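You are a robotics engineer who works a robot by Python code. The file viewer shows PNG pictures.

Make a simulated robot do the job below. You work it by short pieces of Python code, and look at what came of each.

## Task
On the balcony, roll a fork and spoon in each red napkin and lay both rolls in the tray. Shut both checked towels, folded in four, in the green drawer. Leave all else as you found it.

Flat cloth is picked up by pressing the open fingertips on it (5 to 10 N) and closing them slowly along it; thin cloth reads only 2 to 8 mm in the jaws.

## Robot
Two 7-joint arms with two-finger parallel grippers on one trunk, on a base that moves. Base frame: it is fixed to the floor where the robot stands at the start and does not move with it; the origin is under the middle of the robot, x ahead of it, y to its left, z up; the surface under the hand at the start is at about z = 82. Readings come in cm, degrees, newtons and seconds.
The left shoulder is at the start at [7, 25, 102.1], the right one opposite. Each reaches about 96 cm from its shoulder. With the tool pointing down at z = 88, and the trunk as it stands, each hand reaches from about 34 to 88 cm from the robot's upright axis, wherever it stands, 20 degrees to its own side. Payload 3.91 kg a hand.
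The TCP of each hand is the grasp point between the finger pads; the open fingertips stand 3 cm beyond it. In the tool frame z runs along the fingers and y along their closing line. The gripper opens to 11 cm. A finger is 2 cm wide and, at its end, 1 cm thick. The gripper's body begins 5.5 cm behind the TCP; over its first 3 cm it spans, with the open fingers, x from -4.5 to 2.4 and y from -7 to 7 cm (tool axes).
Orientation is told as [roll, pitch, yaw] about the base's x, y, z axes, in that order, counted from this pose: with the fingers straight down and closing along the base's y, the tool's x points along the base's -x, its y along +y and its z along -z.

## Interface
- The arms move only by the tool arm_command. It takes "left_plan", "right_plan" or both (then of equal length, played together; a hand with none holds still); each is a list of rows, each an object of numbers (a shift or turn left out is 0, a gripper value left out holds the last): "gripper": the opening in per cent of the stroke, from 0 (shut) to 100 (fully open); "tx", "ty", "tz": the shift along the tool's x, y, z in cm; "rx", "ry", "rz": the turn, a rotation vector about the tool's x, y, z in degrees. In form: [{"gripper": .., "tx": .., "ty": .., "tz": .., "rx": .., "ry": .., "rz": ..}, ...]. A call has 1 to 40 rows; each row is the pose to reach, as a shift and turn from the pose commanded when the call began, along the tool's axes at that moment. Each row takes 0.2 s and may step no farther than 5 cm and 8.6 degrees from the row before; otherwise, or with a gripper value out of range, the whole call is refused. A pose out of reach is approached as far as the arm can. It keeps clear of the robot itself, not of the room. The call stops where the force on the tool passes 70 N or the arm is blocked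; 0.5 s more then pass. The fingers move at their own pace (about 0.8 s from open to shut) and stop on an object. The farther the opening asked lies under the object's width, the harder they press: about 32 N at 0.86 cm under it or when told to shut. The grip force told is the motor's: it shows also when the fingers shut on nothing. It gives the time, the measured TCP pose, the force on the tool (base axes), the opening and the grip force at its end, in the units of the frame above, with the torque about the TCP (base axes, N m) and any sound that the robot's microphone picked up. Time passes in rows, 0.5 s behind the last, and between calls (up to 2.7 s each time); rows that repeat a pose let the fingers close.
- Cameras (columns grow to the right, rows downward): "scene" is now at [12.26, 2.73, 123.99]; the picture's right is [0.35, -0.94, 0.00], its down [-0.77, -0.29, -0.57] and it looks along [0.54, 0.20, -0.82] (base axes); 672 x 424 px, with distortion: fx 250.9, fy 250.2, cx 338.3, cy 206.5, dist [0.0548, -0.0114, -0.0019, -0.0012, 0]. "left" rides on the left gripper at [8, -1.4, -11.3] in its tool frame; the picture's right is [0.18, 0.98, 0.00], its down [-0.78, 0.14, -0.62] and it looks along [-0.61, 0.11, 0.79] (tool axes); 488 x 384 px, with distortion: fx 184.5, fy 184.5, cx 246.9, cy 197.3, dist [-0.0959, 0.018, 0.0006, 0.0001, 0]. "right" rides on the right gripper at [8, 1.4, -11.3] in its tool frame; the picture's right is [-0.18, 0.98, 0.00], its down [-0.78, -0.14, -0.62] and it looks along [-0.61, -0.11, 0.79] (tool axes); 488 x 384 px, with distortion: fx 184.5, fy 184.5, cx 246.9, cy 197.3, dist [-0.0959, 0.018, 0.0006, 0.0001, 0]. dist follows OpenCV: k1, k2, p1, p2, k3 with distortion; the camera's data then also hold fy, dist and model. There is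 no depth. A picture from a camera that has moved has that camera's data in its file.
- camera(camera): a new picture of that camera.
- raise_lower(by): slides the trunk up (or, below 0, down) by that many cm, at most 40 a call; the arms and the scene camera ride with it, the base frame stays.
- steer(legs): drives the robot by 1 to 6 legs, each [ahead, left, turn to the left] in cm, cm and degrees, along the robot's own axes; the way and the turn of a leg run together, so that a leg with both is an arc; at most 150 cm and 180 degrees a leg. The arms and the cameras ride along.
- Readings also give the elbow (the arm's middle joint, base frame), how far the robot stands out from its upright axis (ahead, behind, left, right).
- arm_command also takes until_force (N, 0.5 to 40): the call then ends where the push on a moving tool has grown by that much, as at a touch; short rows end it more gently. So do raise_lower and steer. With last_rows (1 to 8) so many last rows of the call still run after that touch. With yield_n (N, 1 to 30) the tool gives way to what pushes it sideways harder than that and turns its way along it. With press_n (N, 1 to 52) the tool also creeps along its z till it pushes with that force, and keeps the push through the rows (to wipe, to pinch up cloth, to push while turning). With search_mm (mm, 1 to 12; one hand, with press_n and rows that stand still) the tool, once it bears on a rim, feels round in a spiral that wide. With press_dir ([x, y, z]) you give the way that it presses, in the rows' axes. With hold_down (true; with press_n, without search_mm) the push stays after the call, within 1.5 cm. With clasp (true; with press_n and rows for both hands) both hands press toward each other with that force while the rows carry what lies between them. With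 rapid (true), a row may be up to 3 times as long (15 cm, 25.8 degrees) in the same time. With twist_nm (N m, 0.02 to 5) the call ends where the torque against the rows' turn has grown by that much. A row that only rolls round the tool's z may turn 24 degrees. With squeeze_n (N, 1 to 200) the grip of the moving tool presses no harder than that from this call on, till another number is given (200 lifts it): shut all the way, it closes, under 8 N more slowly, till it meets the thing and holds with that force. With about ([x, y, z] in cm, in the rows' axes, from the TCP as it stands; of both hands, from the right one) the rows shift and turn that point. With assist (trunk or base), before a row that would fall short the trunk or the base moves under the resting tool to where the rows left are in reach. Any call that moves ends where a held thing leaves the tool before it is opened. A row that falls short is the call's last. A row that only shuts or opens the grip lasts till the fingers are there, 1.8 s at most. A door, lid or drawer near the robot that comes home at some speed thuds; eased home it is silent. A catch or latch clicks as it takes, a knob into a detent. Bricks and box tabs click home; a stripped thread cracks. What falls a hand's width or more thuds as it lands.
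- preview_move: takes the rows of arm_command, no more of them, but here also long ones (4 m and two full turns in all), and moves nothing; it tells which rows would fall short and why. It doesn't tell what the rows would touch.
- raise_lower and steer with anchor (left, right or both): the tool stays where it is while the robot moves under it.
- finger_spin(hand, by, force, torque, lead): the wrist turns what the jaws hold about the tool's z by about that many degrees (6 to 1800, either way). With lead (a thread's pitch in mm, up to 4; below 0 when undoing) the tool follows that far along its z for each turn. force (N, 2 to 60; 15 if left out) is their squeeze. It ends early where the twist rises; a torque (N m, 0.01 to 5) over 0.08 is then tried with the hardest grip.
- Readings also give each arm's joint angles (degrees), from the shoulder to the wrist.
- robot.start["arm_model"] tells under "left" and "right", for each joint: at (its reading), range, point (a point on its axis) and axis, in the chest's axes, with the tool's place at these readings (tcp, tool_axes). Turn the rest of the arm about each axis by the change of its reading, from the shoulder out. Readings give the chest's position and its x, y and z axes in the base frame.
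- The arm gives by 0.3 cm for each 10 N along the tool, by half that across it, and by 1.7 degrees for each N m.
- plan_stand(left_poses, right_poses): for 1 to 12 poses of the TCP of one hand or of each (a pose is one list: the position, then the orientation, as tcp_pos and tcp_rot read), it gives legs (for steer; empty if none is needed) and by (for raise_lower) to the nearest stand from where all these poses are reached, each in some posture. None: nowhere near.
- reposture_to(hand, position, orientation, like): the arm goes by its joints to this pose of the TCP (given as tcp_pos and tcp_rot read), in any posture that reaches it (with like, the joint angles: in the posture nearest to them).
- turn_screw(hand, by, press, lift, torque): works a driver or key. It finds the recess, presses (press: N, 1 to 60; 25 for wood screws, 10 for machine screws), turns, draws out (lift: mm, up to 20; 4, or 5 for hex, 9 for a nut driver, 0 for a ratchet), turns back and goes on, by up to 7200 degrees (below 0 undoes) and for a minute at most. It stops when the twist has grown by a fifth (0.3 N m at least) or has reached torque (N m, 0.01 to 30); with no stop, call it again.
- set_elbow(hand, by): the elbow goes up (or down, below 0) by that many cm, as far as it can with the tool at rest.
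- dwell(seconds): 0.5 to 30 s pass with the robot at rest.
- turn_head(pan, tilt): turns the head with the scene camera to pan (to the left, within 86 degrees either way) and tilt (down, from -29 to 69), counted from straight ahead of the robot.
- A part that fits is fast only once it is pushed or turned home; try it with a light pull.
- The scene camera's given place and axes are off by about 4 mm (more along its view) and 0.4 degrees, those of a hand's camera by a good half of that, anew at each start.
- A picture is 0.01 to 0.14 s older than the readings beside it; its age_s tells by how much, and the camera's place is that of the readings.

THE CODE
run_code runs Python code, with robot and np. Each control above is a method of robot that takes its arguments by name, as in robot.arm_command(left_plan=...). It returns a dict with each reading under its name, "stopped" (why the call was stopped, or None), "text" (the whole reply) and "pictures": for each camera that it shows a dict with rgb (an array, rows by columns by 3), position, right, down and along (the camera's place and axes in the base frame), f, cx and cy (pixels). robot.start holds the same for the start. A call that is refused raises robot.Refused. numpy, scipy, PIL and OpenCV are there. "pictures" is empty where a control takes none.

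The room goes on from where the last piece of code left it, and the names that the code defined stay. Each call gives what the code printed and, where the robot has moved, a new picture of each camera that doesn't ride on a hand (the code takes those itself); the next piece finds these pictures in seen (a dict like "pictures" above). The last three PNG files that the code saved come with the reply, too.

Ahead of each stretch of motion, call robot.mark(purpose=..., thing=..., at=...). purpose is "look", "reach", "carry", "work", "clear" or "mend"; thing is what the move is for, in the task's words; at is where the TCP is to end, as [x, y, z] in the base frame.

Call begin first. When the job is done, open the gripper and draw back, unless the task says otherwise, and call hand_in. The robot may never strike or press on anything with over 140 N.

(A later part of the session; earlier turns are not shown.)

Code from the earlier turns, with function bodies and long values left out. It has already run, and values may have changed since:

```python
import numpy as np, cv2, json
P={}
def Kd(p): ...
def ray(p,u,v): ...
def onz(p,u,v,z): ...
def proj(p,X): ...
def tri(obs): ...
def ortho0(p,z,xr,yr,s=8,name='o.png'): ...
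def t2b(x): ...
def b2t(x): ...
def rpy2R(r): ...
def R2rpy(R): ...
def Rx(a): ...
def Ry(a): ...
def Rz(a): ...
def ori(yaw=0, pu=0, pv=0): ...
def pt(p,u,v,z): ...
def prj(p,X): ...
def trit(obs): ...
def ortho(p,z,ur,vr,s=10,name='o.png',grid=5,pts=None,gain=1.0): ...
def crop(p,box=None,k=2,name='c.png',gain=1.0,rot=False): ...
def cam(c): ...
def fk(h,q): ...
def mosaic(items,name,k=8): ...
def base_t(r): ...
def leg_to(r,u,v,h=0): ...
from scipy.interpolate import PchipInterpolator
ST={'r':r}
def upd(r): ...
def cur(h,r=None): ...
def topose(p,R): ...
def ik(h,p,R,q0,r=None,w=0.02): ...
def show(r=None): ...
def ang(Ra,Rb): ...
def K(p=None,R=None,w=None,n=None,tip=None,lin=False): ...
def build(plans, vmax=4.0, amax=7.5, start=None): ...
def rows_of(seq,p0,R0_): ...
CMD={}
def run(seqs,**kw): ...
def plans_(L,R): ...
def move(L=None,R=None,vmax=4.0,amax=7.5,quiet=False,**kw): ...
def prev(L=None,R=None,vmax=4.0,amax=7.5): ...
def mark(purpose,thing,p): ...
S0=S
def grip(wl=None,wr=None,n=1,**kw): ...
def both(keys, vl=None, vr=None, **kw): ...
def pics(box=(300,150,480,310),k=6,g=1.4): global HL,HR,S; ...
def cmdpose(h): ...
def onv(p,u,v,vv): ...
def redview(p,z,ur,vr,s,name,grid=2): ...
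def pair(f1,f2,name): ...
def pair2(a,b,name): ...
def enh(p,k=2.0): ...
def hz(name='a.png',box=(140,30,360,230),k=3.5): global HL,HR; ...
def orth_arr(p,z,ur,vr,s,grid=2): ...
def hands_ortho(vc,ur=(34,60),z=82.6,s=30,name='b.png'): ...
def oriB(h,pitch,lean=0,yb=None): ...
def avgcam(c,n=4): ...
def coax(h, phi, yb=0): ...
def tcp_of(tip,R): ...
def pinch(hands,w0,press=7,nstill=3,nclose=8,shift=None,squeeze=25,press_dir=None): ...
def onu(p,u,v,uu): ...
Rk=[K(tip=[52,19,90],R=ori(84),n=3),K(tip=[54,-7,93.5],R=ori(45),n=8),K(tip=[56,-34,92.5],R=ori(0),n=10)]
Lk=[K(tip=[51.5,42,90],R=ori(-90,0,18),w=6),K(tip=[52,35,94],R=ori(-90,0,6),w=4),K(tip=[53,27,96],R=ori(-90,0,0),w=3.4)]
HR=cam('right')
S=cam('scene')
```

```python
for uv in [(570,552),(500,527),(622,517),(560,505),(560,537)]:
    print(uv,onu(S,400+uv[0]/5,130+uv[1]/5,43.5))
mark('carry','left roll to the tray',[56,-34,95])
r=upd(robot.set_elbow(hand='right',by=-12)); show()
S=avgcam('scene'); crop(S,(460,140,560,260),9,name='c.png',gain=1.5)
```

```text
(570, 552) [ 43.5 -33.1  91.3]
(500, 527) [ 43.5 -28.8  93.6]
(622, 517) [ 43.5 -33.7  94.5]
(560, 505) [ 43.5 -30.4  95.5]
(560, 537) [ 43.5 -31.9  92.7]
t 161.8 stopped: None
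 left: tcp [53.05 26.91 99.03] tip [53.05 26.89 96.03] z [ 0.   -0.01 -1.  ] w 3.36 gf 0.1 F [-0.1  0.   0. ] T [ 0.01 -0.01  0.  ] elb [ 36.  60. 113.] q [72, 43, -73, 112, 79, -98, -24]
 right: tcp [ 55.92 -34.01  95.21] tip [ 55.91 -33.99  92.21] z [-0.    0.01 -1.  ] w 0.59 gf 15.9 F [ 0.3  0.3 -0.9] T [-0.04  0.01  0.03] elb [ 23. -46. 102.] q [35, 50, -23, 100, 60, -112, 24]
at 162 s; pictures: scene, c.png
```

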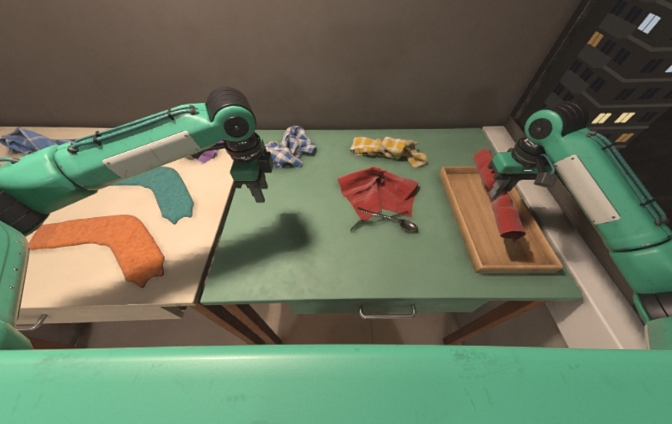

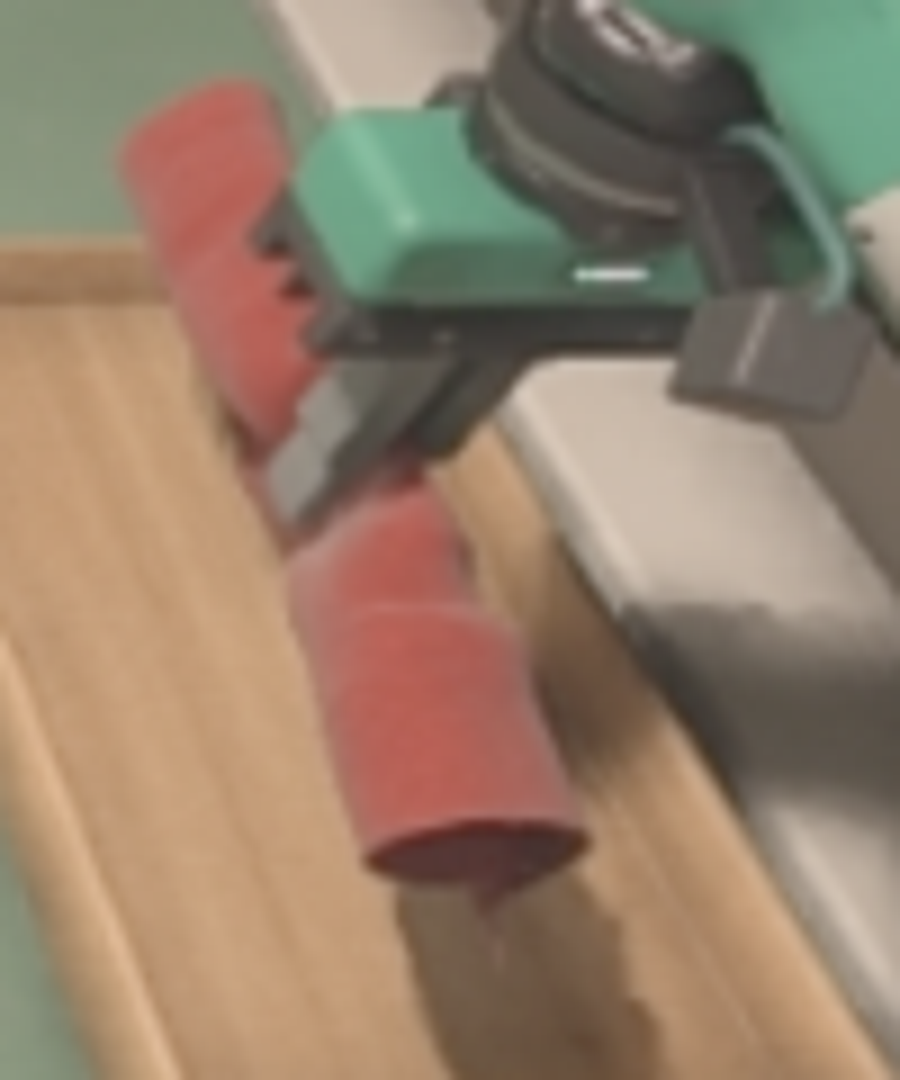

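```python
q0=ST['r']['right_joint angles']
for tip,pv in (([56,-35,87.5],0),([56,-38.5,85.8],8),([56,-40.5,83.3],18),([56,-40.5,83.3],0),([56,-40.5,92],0)):
    R=ori(0,0,pv); print(tip,pv,ik('right',tcp_of(tip,R),R,q0))
    R=ori(0,-0,pv)
prev(R=[K(tip=[56,-35,87.5],n=3),K(tip=[56,-38.5,85.8],R=ori(0,0,8),n=3),K(tip=[56,-40.5,83.3],R=ori(0,0,18),n=3)])
```

```text
[56, -35, 87.5] 0 (array([  31.3,   50. ,  -24.2,   97. ,   57.2, -105.7,   21.4]), 0.0, array([ 21.9, -46.5, 100.5]))
[56, -38.5, 85.8] 8 (array([  31.4,   51.9,  -27.9,   95.6,   50.9, -104.3,   19.9]), 0.0, array([ 21.4, -47.3, 101.3]))
[56, -40.5, 83.3] 18 (array([  31.8,   51.8,  -33.7,   94.7,   41.6, -103.3,   21.1]), 0.0, array([ 21.6, -47.1, 101.2]))
[56, -40.5, 83.3] 0 (array([ 27.7,  52.6, -23.2,  90. ,  56.9, -98.7,  13.8]), 0.0, array([ 19.9, -47.7, 100.8]))
[56, -40.5, 92] 0 (array([  33.8,   54.6,  -20.9,   94.2,   60.9, -108.2,   16. ]), 0.0, array([ 21.4, -48.6, 103.3]))
9 rows: every row is in reach
at 162 s; pictures: scene
```

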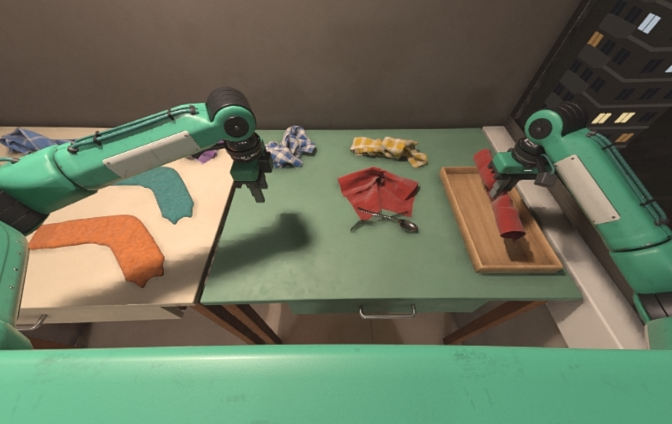

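```python
mark('carry','left roll into the tray',[56.2,-40.5,86.3])
move(R=[K(tip=[56.2,-34,88.2],R=ori(0,0,-6),n=4),K(tip=[56.2,-36,86.5],R=ori(0,0,-4),n=3),K(tip=[56.2,-38.8,85.3],R=ori(0,0,5),n=4),K(tip=[56.2,-40.5,84.1],R=ori(0,0,14),n=3)])
HR=cam('right'); crop(enh(HR,1.3),None,2.2,name='a.png'); S=avgcam('scene'); crop(S,(450,150,570,285),8,name='c.png',gain=1.5)
```

```text
t 165.4 stopped: None
 left: tcp [53.05 26.9  99.03] tip [53.05 26.88 96.03] z [ 0.   -0.01 -1.  ] w 3.36 gf 0.0 F [ 0.1 -0.1 -0.1] T [0.03 0.01 0.  ] elb [ 36.  60. 113.] q [72, 43, -73, 112, 79, -98, -24]
 right: tcp [ 56.23 -39.75  87.11] tip [ 56.23 -40.47  84.2 ] z [-0.   -0.24 -0.97] w 0.59 gf 16.4 F [ 0.1  0.5 -0.4] T [-0.05  0.01  0.02] elb [ 21. -48. 104.] q [35, 56, -37, 95, 50, -100, 22]
  ["right joints allow a turn about the tool's z of: [170.0, -200.0]"]
at 165 s; pictures: scene, a.png, c.png
```

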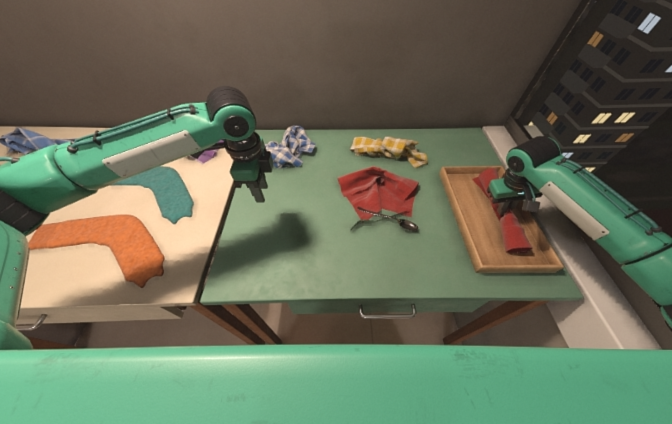

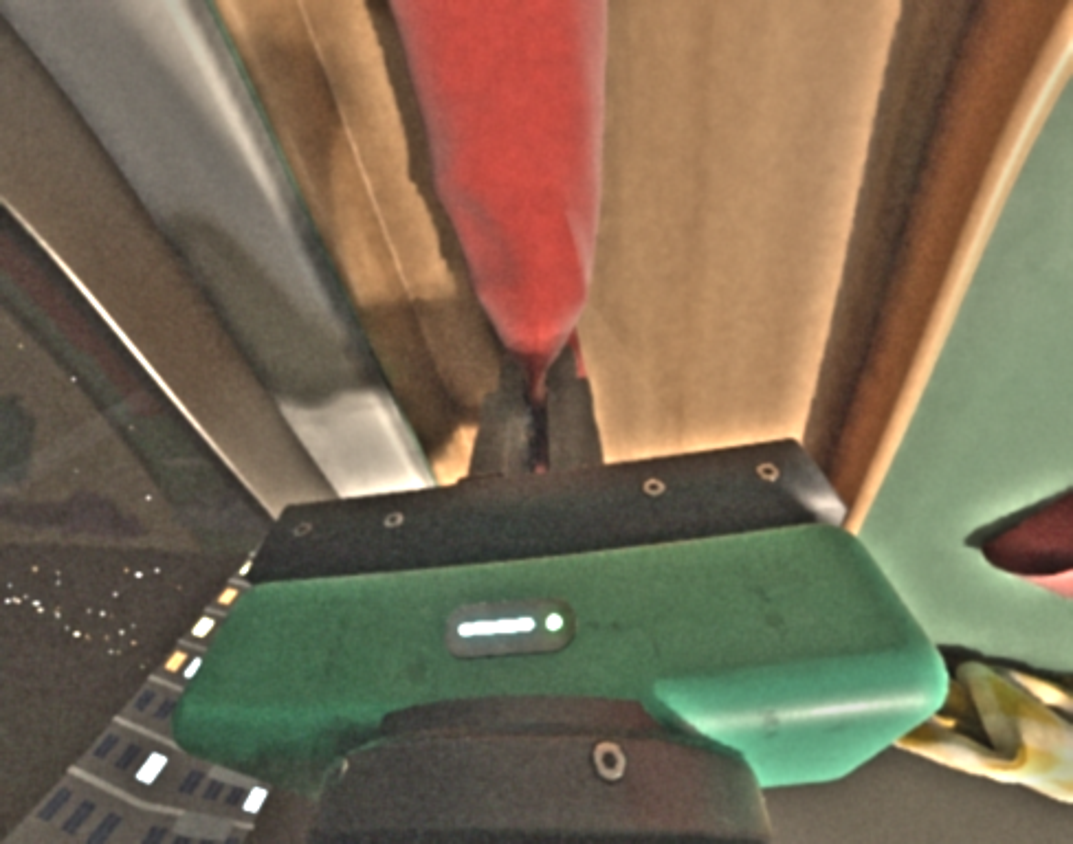

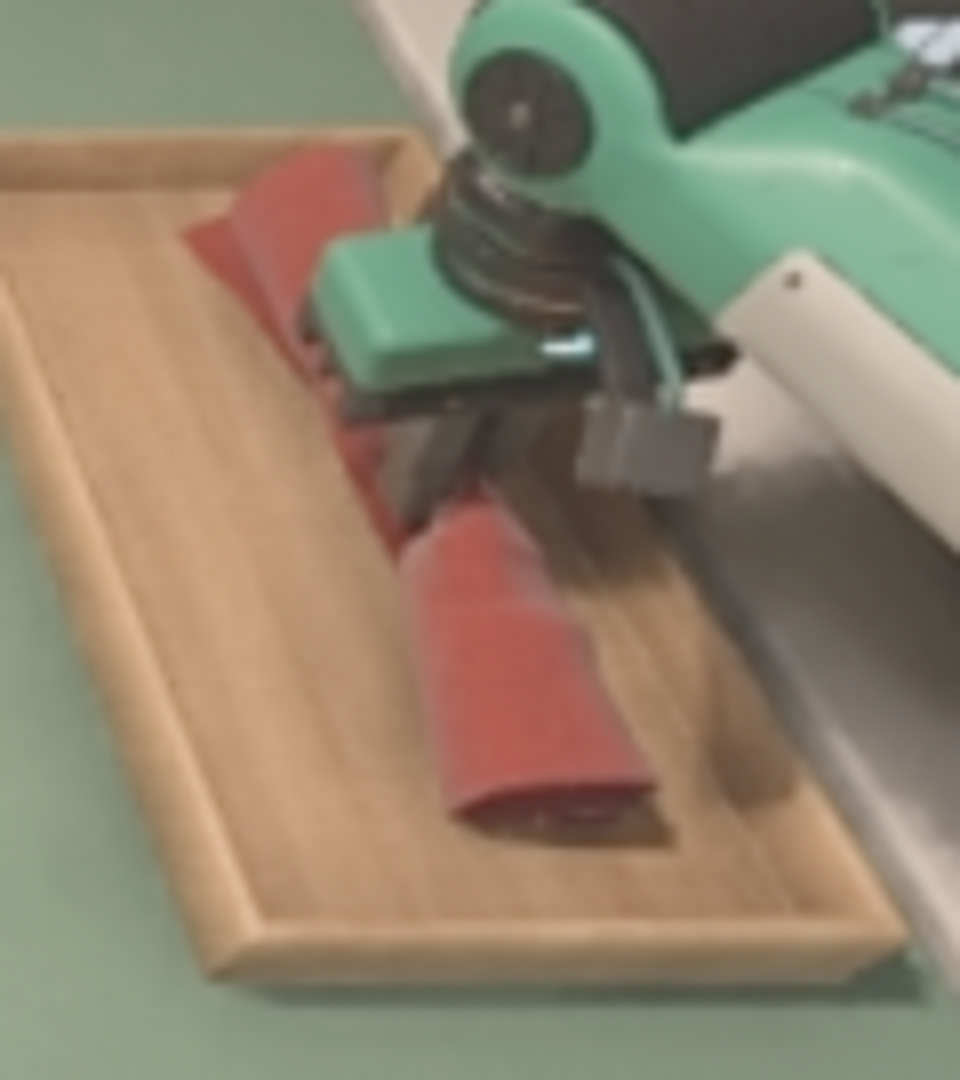

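```python
r=move(R=[K(tip=[56.2,-40.8,82.5],R=ori(0,0,20),n=5)],until_force=2.0)
p,R=cur('right'); t=p+3*R[:,2]
mark('clear','left roll',[56,-36,95])
move(R=[K(tip=t+[0,0,0.45],w=3.0,n=3),K(n=2),K(tip=t+[0,1.2,4],n=3),K(tip=[56,-30,92],R=ori(10,0,8),n=4)],squeeze_n=200)
HR=cam('right'); crop(enh(HR,1.3),None,2.2,name='a.png'); S=avgcam('scene'); crop(S,(450,150,570,285),8,name='c.png',gain=1.5)
```

```text
t 167.0 stopped: stopped in row 5 (right hand): the force on the tool changed by as much as was asked; the commanded pose now lies on the row's line, as far along as the tool got
 left: tcp [53.03 26.92 99.03] tip [53.04 26.9  96.03] z [ 0.   -0.01 -1.  ] w 3.36 gf 0.2 F [0.1 0.3 0. ] T [-0.02  0.02  0.  ] elb [ 36.  60. 113.] q [72, 43, -73, 112, 79, -98, -24]
 right: tcp [ 56.21 -39.75  85.91] tip [ 56.2  -40.7   83.07] z [-0.   -0.32 -0.95] w 0.59 gf 16.2 F [0.1 0.5 1.3] T [-0.02  0.02  0.01] elb [ 22. -48. 103.] q [35, 54, -40, 95, 45, -101, 24]
  ["right joints allow a turn about the tool's z of: [220.0, -200.0]", "stopped in row 5 (right hand): the force on the tool changed by as much as was asked; the commanded pose now lies on the row's line, as far along as the tool got"]
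t 170.0 stopped: None
 left: tcp [53.05 26.93 99.  ] tip [53.05 26.91 96.  ] z [ 0.   -0.01 -1.  ] w 3.36 gf 0.1 F [ 0.1  0.4 -0.3] T [-0.04  0.02 -0.01] elb [ 36.  60. 113.] q [72, 43, -73, 112, 79, -98, -24]
 right: tcp [ 55.9  -29.52  94.95] tip [ 55.91 -29.97  91.98] z [ 0.   -0.15 -0.99] w 3.01 gf 0.1 F [-0.1  0.3  0.2] T [-0.02 -0.02  0.02] elb [ 26. -48. 108.] q [50, 55, -50, 104, 63, -106, 28]
  ["right joints allow a turn about the tool's z of: [150.0, -200.0]"]
at 170 s; pictures: scene, a.png, c.png
```

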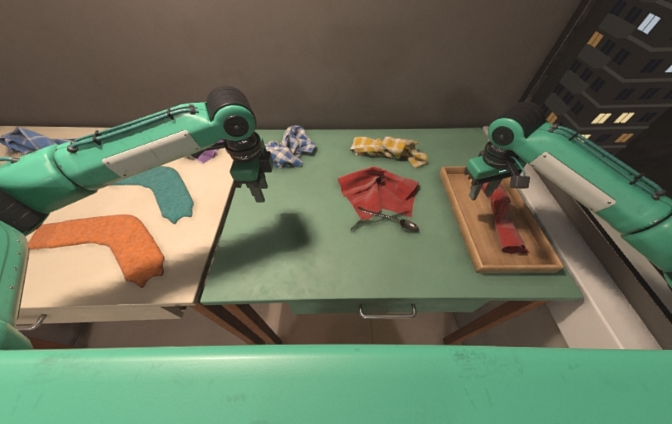

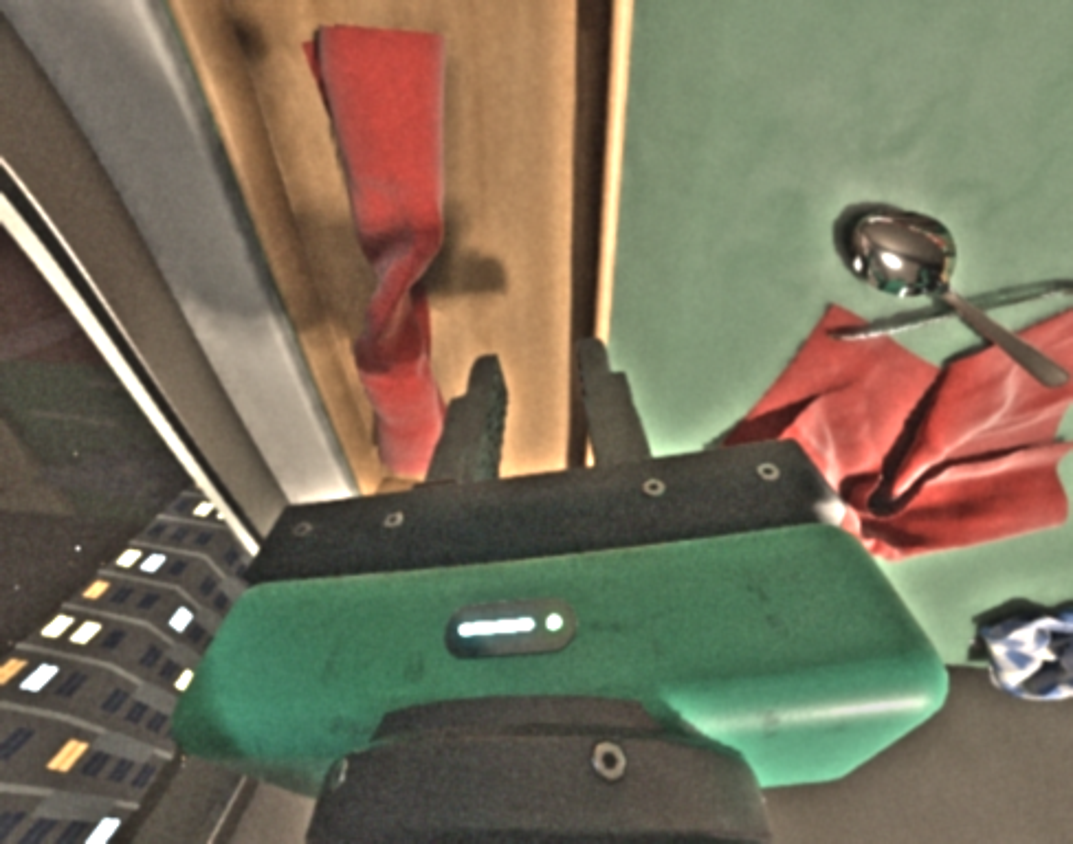

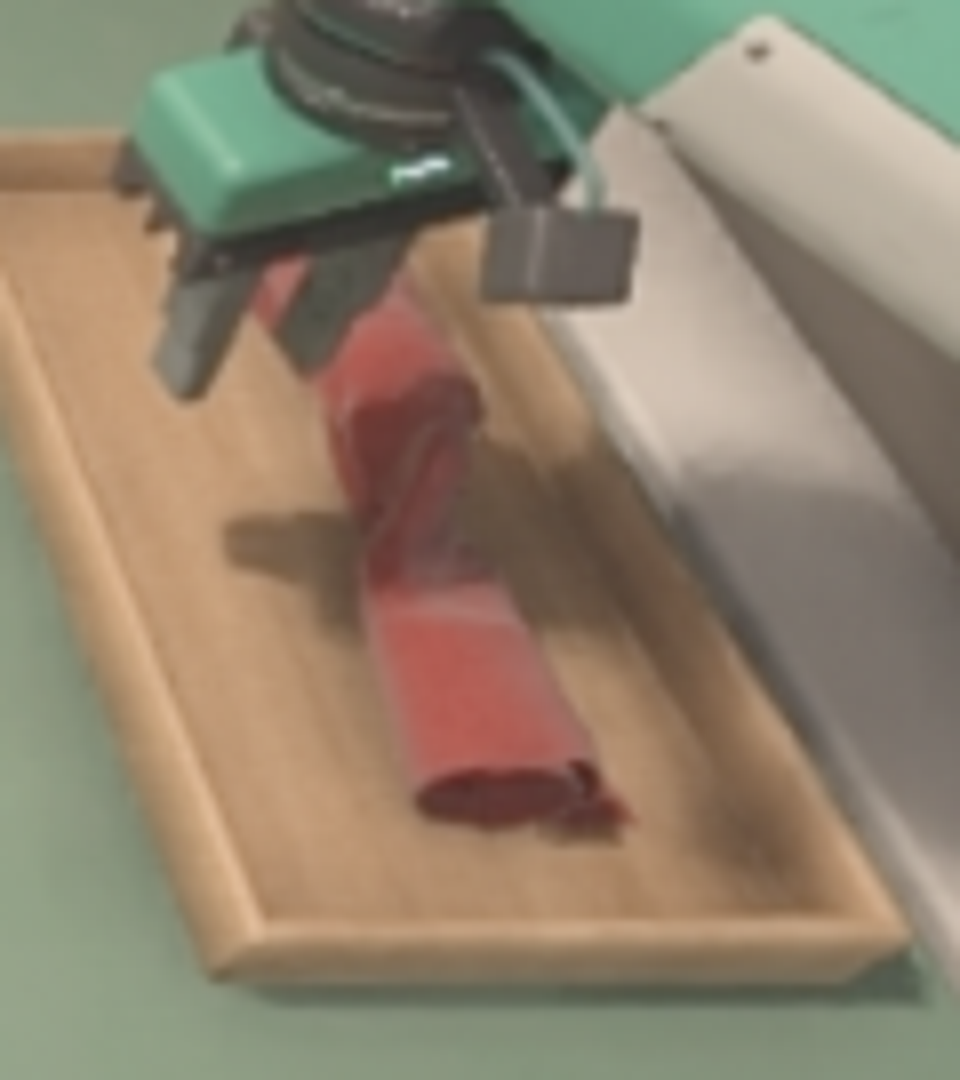

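```python
HR=avgcam('right'); crop(HR,(120,0,250,230),5,name='b.png',gain=1.3)
HR0=HR
ortho(HR,82.3,(48,82),(-24,12),28,name='a.png',grid=2,gain=1.2)
ortho(S,82.3,(48,82),(-24,12),28,name='c.png',grid=2,gain=1.2)
```

```text
at 170 s; pictures: b.png, a.png, c.png
```

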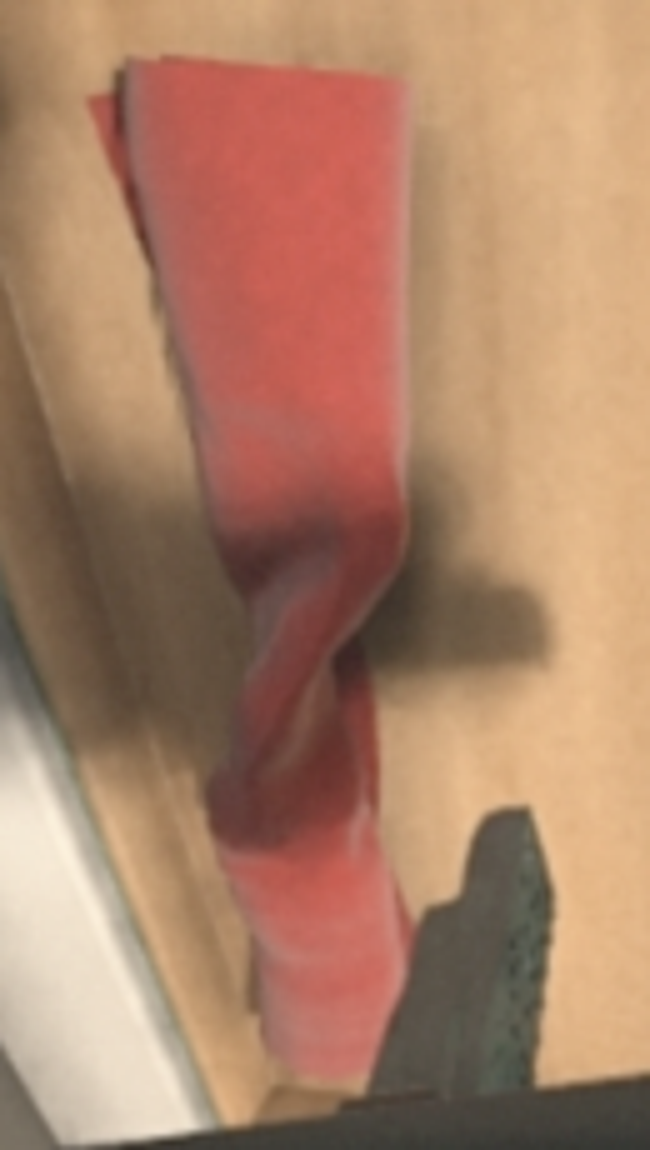

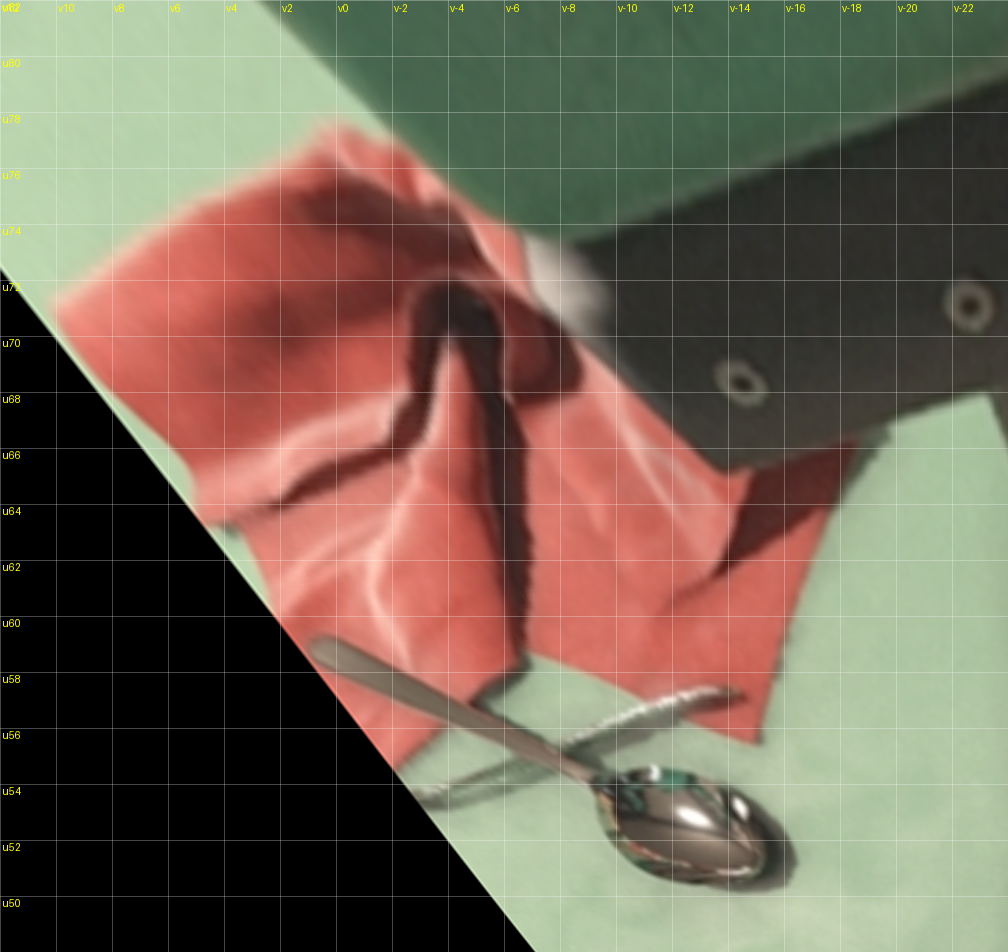

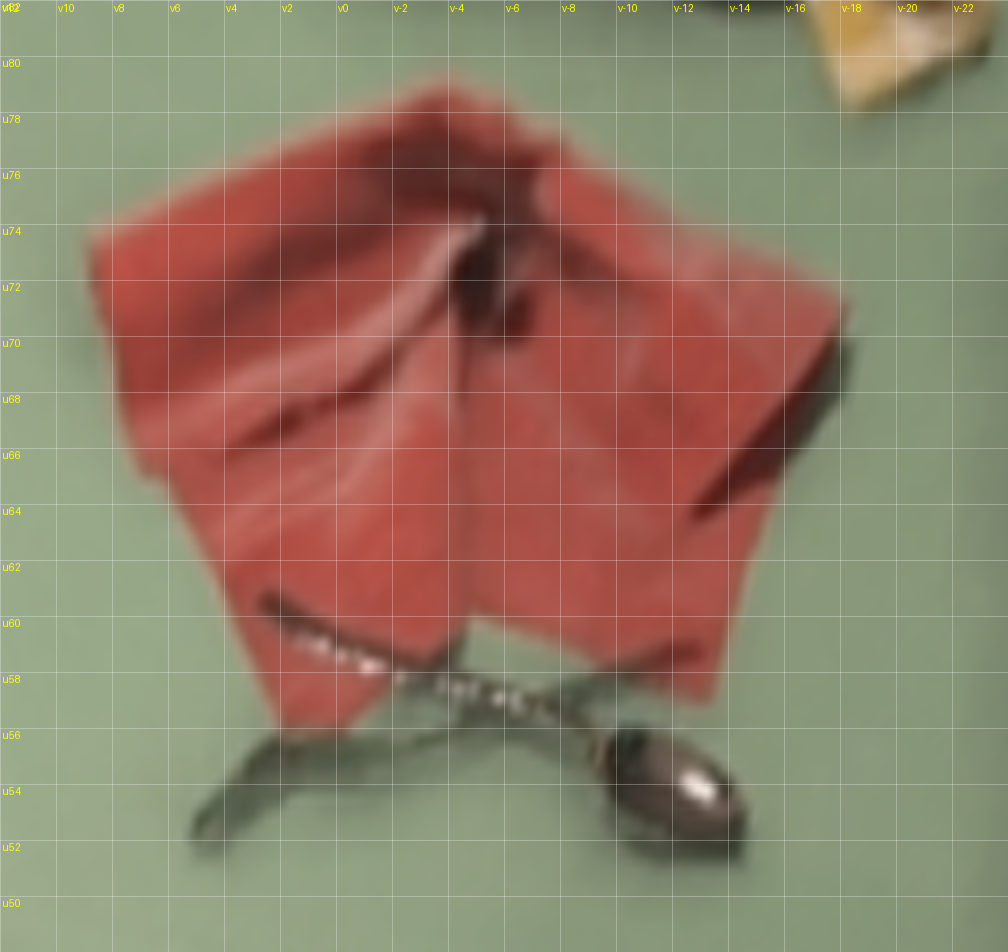

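```python
mark('mend','second napkin: upper corners',[62,-14,93])
Lk=[K(tip=[63.5,6,90],R=ori(-90,0,8),n=8)]; Rk=[K(tip=[62,-14,90],R=ori(90,0,0),n=8)]
move(Lk,Rk)
HL=avgcam('left');HR=avgcam('right');S=avgcam('scene')
crop(enh(HL,1.3),(60,0,440,260),3.2,name='a.png'); crop(enh(HR,1.3),(60,0,440,260),3.2,name='b.png')
pair2(orth_arr(enh(HL,1.3),82.3,(48,80),(-10,14),28),orth_arr(enh(HR,1.3),82.3,(48,80),(-22,2),28),'c.png')
```

```text
t 172.8 stopped: None
 left: tcp [63.45  6.4  93.02] tip [63.44  6.   90.05] z [-0.   -0.14 -0.99] w 3.36 gf 0.1 F [-0.2  0.4 -0.1] T [-0.04 -0.02  0.01] elb [ 44.  41. 110.] q [71, 13, -76, 78, 73, -88, -28]
 right: tcp [ 61.97 -14.06  93.04] tip [ 61.97 -14.04  90.04] z [-0.    0.01 -1.  ] w 3.01 gf 0.1 F [0.3 0.2 0.2] T [-0.04  0.04  0.02] elb [ 35. -40. 107.] q [60, 38, -60, 93, 67, -100, -43]
  ["left joints allow a turn about the tool's z of: [140.0, -220.0]", "right joints allow a turn about the tool's z of: [220.0, -130.0]"]
at 173 s; pictures: scene, a.png, b.png, c.png
```

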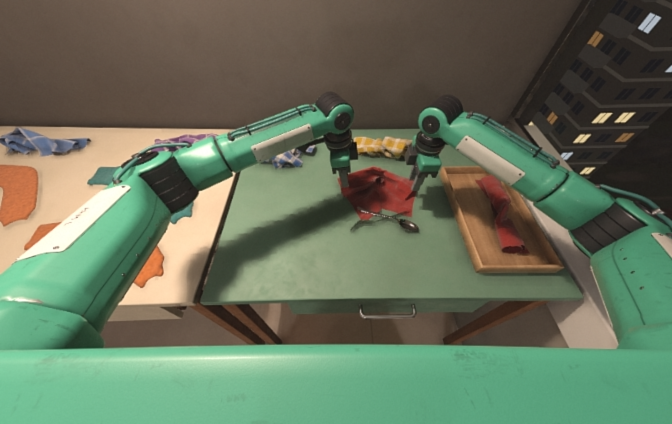

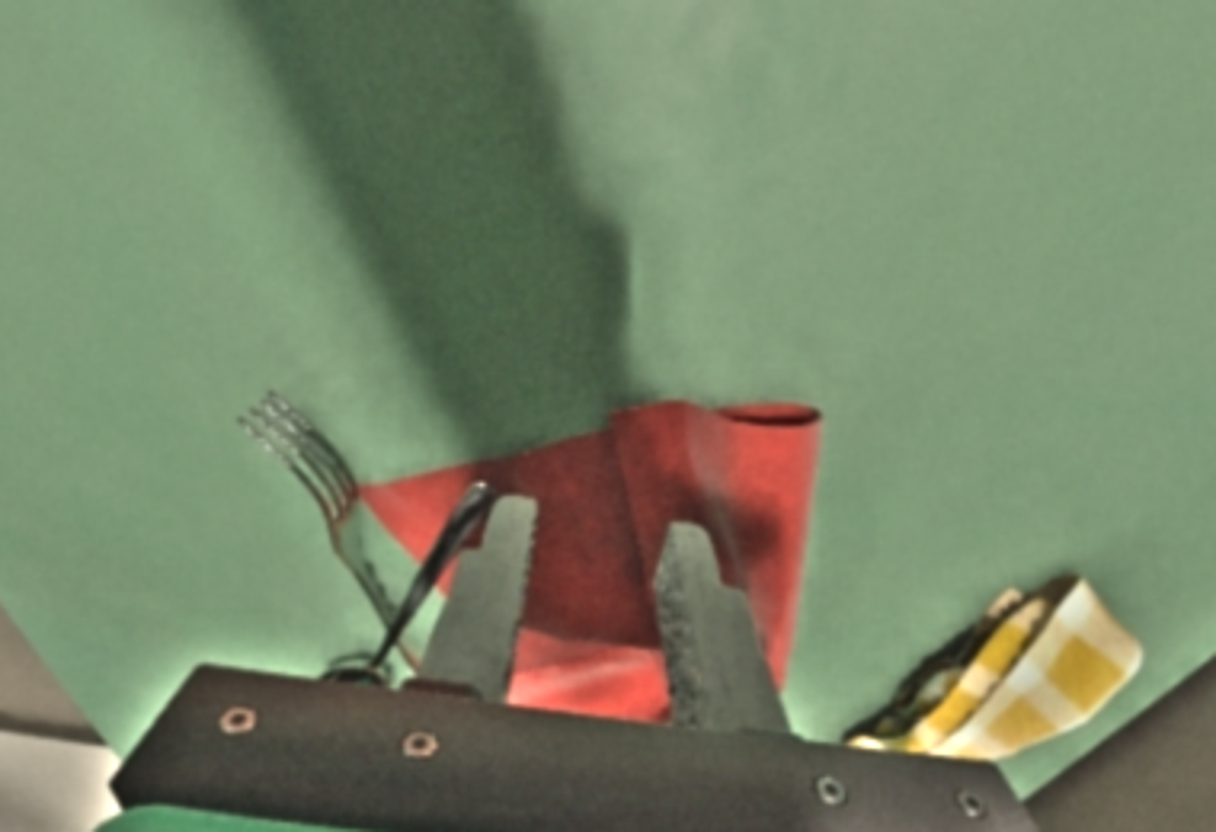

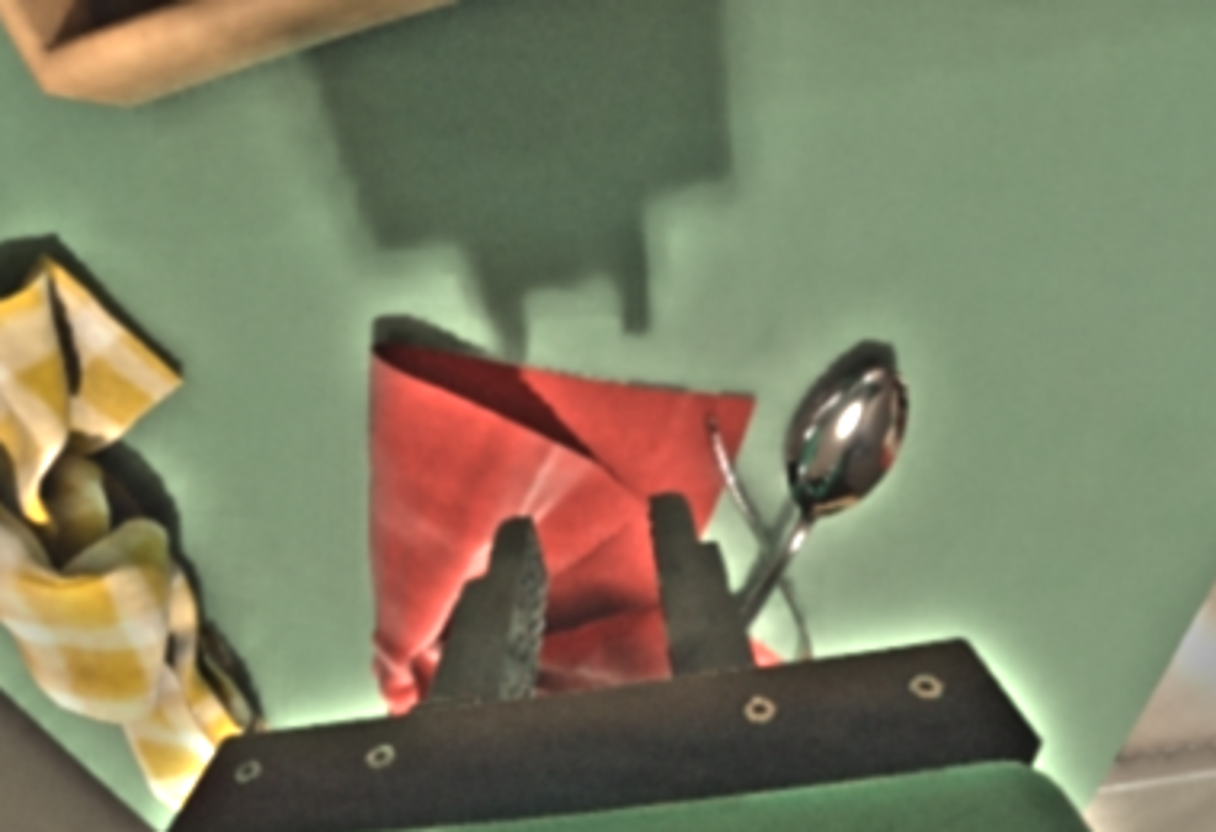

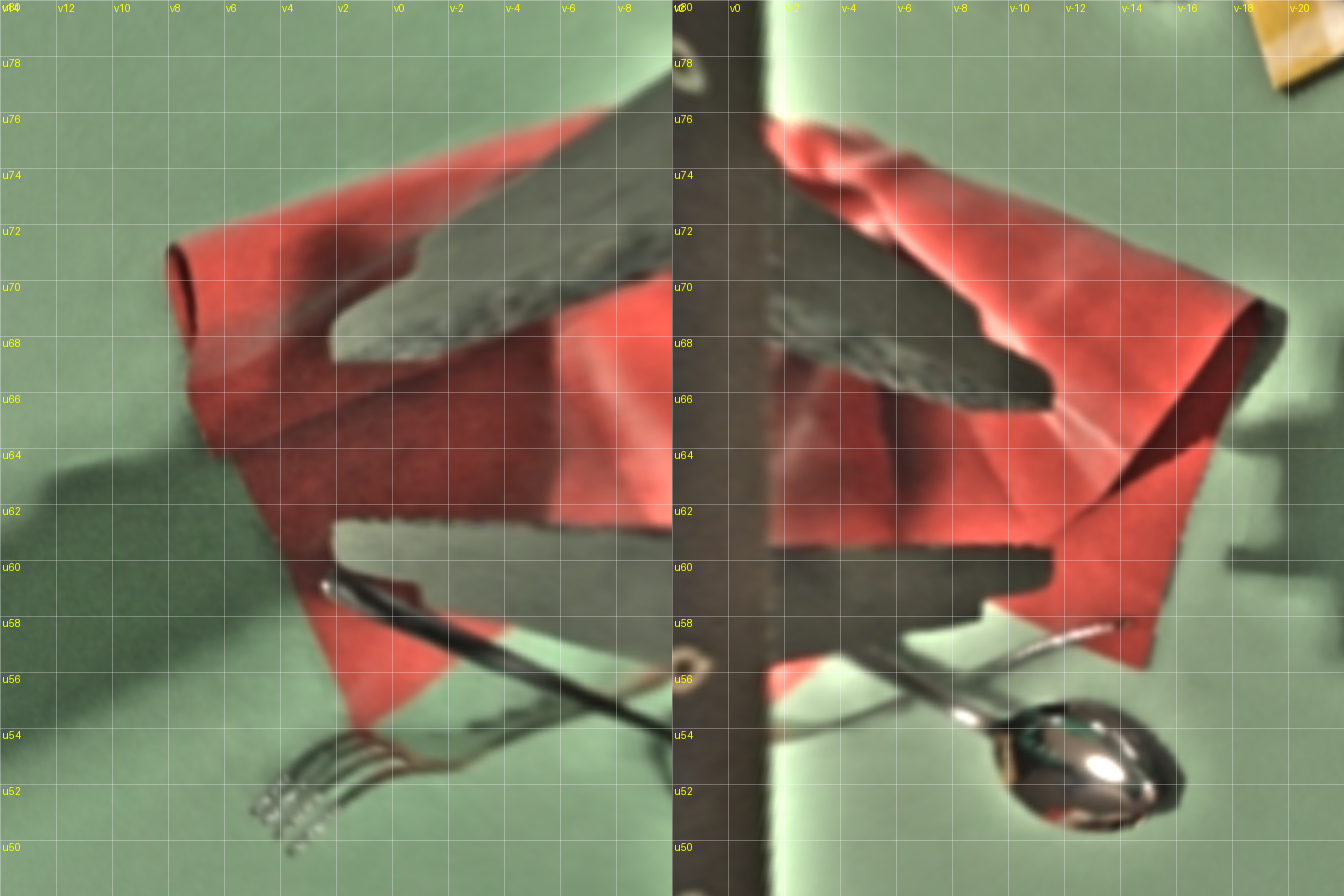

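```python
mark('mend','second napkin: slide it off the cutlery',[57,27,85])
move(L=[K(tip=[61.9,3.0,84.5],R=ori(-90),w=0.0,n=3),K(tip=[61.8,2.9,82.15],n=3)],R=[K(tip=[60,-8,93],n=3),K(tip=[56,-3,93],n=3)],quiet=True)
p,R=cmdpose('left'); seq=[(p,R,None)]*2
pts=np.array([[0,0],[1.2,3],[1.5,8],[-1,17],[-4.5,25]]); T=[0,2,4,8,12]; f=PchipInterpolator(T,pts)
seq+=[(p+np.r_[f(i),0],R,None) for i in range(1,13)]
r=run({'left':seq},press_n=3); show()
S=cam('scene'); ortho(S,82.3,(35,82),(-24,44),16,name='c.png',grid=5,gain=1.2)
```

```text
t 178.0 stopped: None
 left: tcp [57.33 27.99 84.77] tip [57.33 27.98 81.77] z [ 0.   -0.01 -1.  ] w 0.0 gf 22.6 F [ 0.5 -1.8  3.3] T [-0.02  0.01  0.  ] elb [ 34.  57. 105.] q [57, 39, -71, 98, 64, -90, -35]
 right: tcp [58.32 -5.29 96.02] tip [58.32 -5.27 93.02] z [-0.    0.01 -1.  ] w 3.01 gf 0.1 F [0.2 0.1 0.1] T [-0.01  0.01  0.01] elb [ 38. -36. 108.] q [64, 32, -66, 100, 70, -102, -30]
  ["left joints allow a turn about the tool's z of: [140.0, -230.0]"]
at 178 s; pictures: scene, c.png
```

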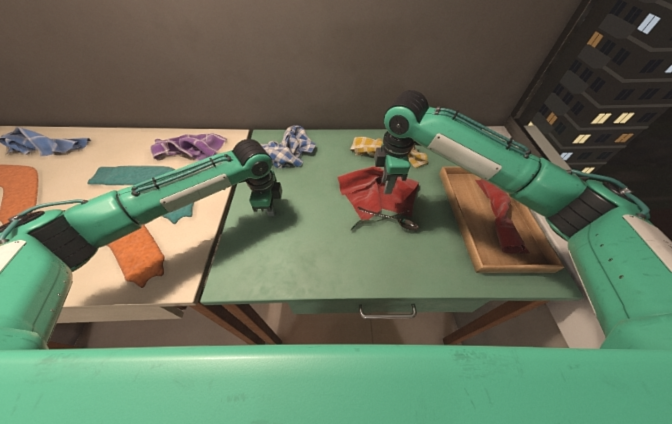

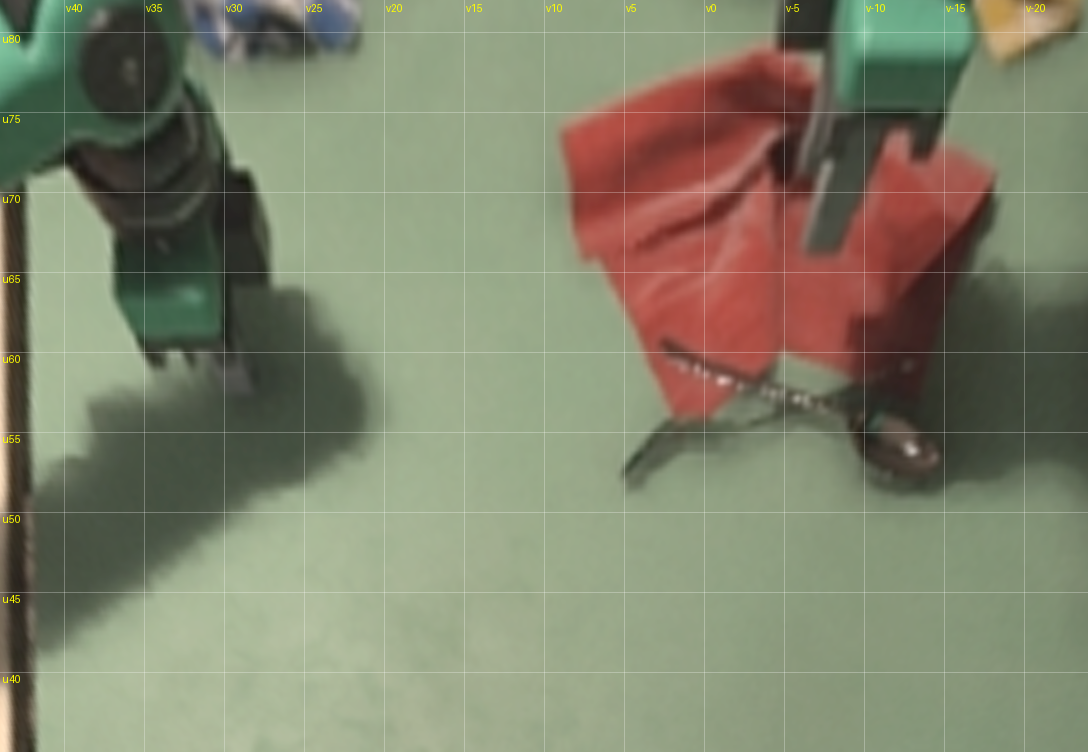

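```python
mark('mend','second napkin: left edge',[62.2,3,85])
CMD.clear()
move(L=[K(tip=[58,24,85.5],w=2.6,n=2),K(tip=[62,4,85.5],n=6),K(tip=[62.2,3.0,82.15],n=3)],R=[K(tip=[57,-8,93]),K(tip=[54,-13,93]),K()],quiet=True,squeeze_n=200)
r=pinch(['left'],2.6,nclose=5)
hz('a.png')
```

```text
t 185.1 stopped: None
 left: tcp [62.47  2.88 84.97] tip [62.47  2.88 81.97] z [ 0.  0. -1.] w 0.17 gf 32.0 F [-1.2  0.5  6.7] T [-0.    0.02  0.  ] elb [ 43.  35. 104.] q [63, 4, -75, 69, 60, -91, -29]
 right: tcp [ 53.97 -13.13  96.01] tip [ 53.97 -13.11  93.01] z [-0.    0.01 -1.  ] w 3.01 gf 0.1 F [0.3 0.3 0. ] T [-0.04  0.03  0.02] elb [ 33. -43. 108.] q [61, 45, -63, 110, 72, -101, -32]
  ["left joints allow a turn about the tool's z of: [140.0, -220.0]"]
at 185 s; pictures: scene, a.png
```

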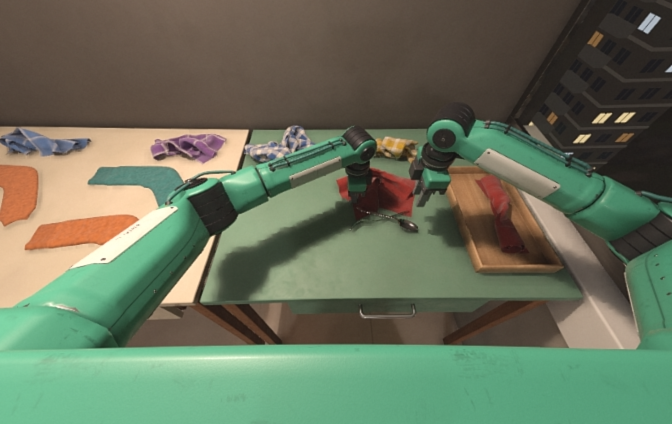

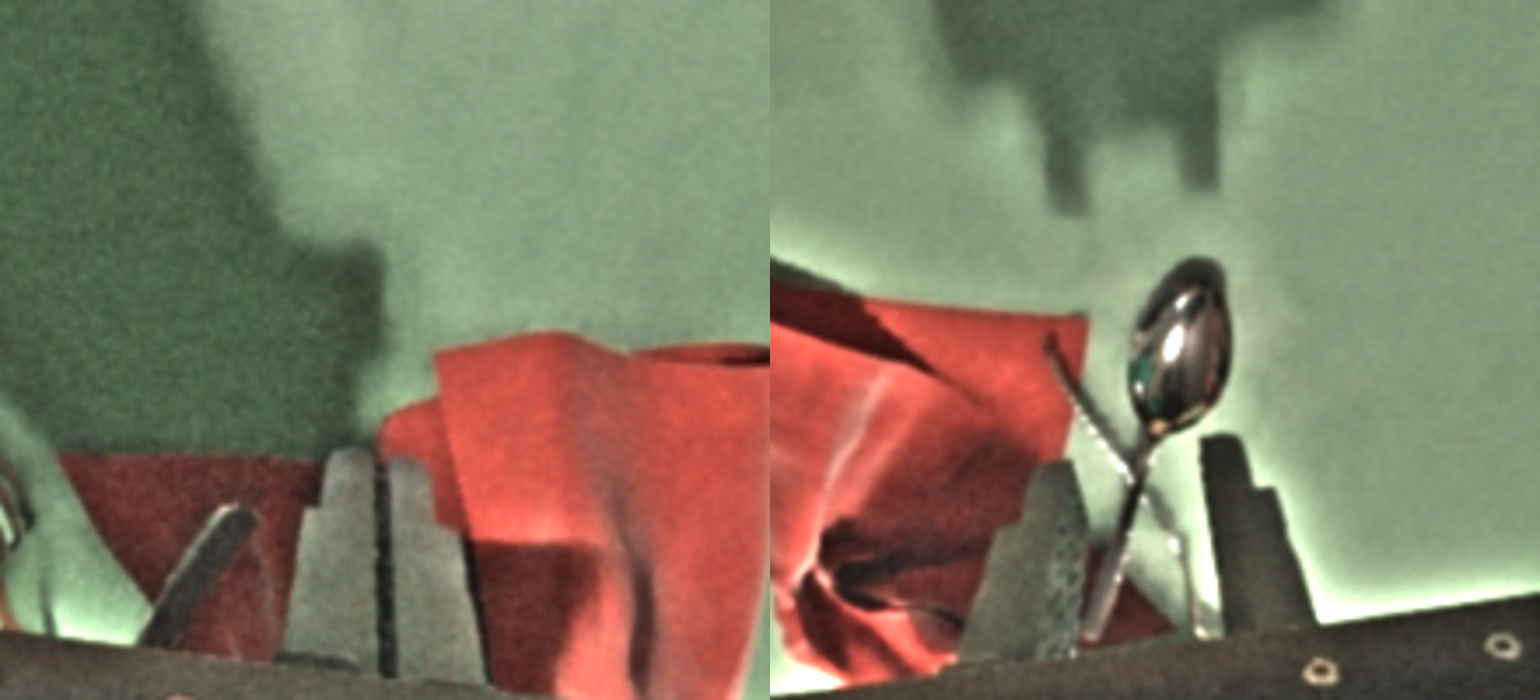

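```python
mark('mend','second napkin: draw it to the free side',[60,35,85.6])
CMD.clear()
move(L=[K(tip=[63.5,5,82.6],n=2),K(tip=[65.3,12,82.8],n=3),K(tip=[64.5,24,82.8],n=4),K(tip=[61,35,82.6],n=5)],
     R=[K(tip=[54,-12,93]),K(tip=[54,-6,92.5]),K(tip=[54,5,91.5]),K(tip=[54,13,90])])
HL=cam('left');HR=cam('right');S=cam('scene'); ortho(S,82.3,(35,82),(-24,44),16,name='c.png',grid=5,gain=1.2)
pair2(orth_arr(enh(HL,1.3),82.1,(44,78),(20,44),26),orth_arr(enh(HR,1.3),82.1,(44,78),(6,30),26),'b.png')
```

```text
t 189.0 stopped: None
 left: tcp [60.99 35.24 85.3 ] tip [61.01 35.23 82.3 ] z [ 0.01 -0.01 -1.  ] w 0.14 gf 32.2 F [0.1 0.2 0.4] T [ 0.01 -0.   -0.01] elb [ 33.  60. 106.] q [58, 44, -69, 92, 67, -88, -45]
 right: tcp [54.01 13.04 92.92] tip [54.02 13.06 89.92] z [ 0.  0. -1.] w 3.01 gf 0.2 F [-0.2  0.3  0.2] T [-0.05 -0.02  0.  ] elb [ 43. -22. 106.] q [66, 11, -75, 93, 66, -100, -14]
  ["left joints allow a turn about the tool's z of: [130.0, -240.0]", "right joints allow a turn about the tool's z of: [190.0, -160.0]"]
at 189 s; pictures: scene, c.png, b.png
```

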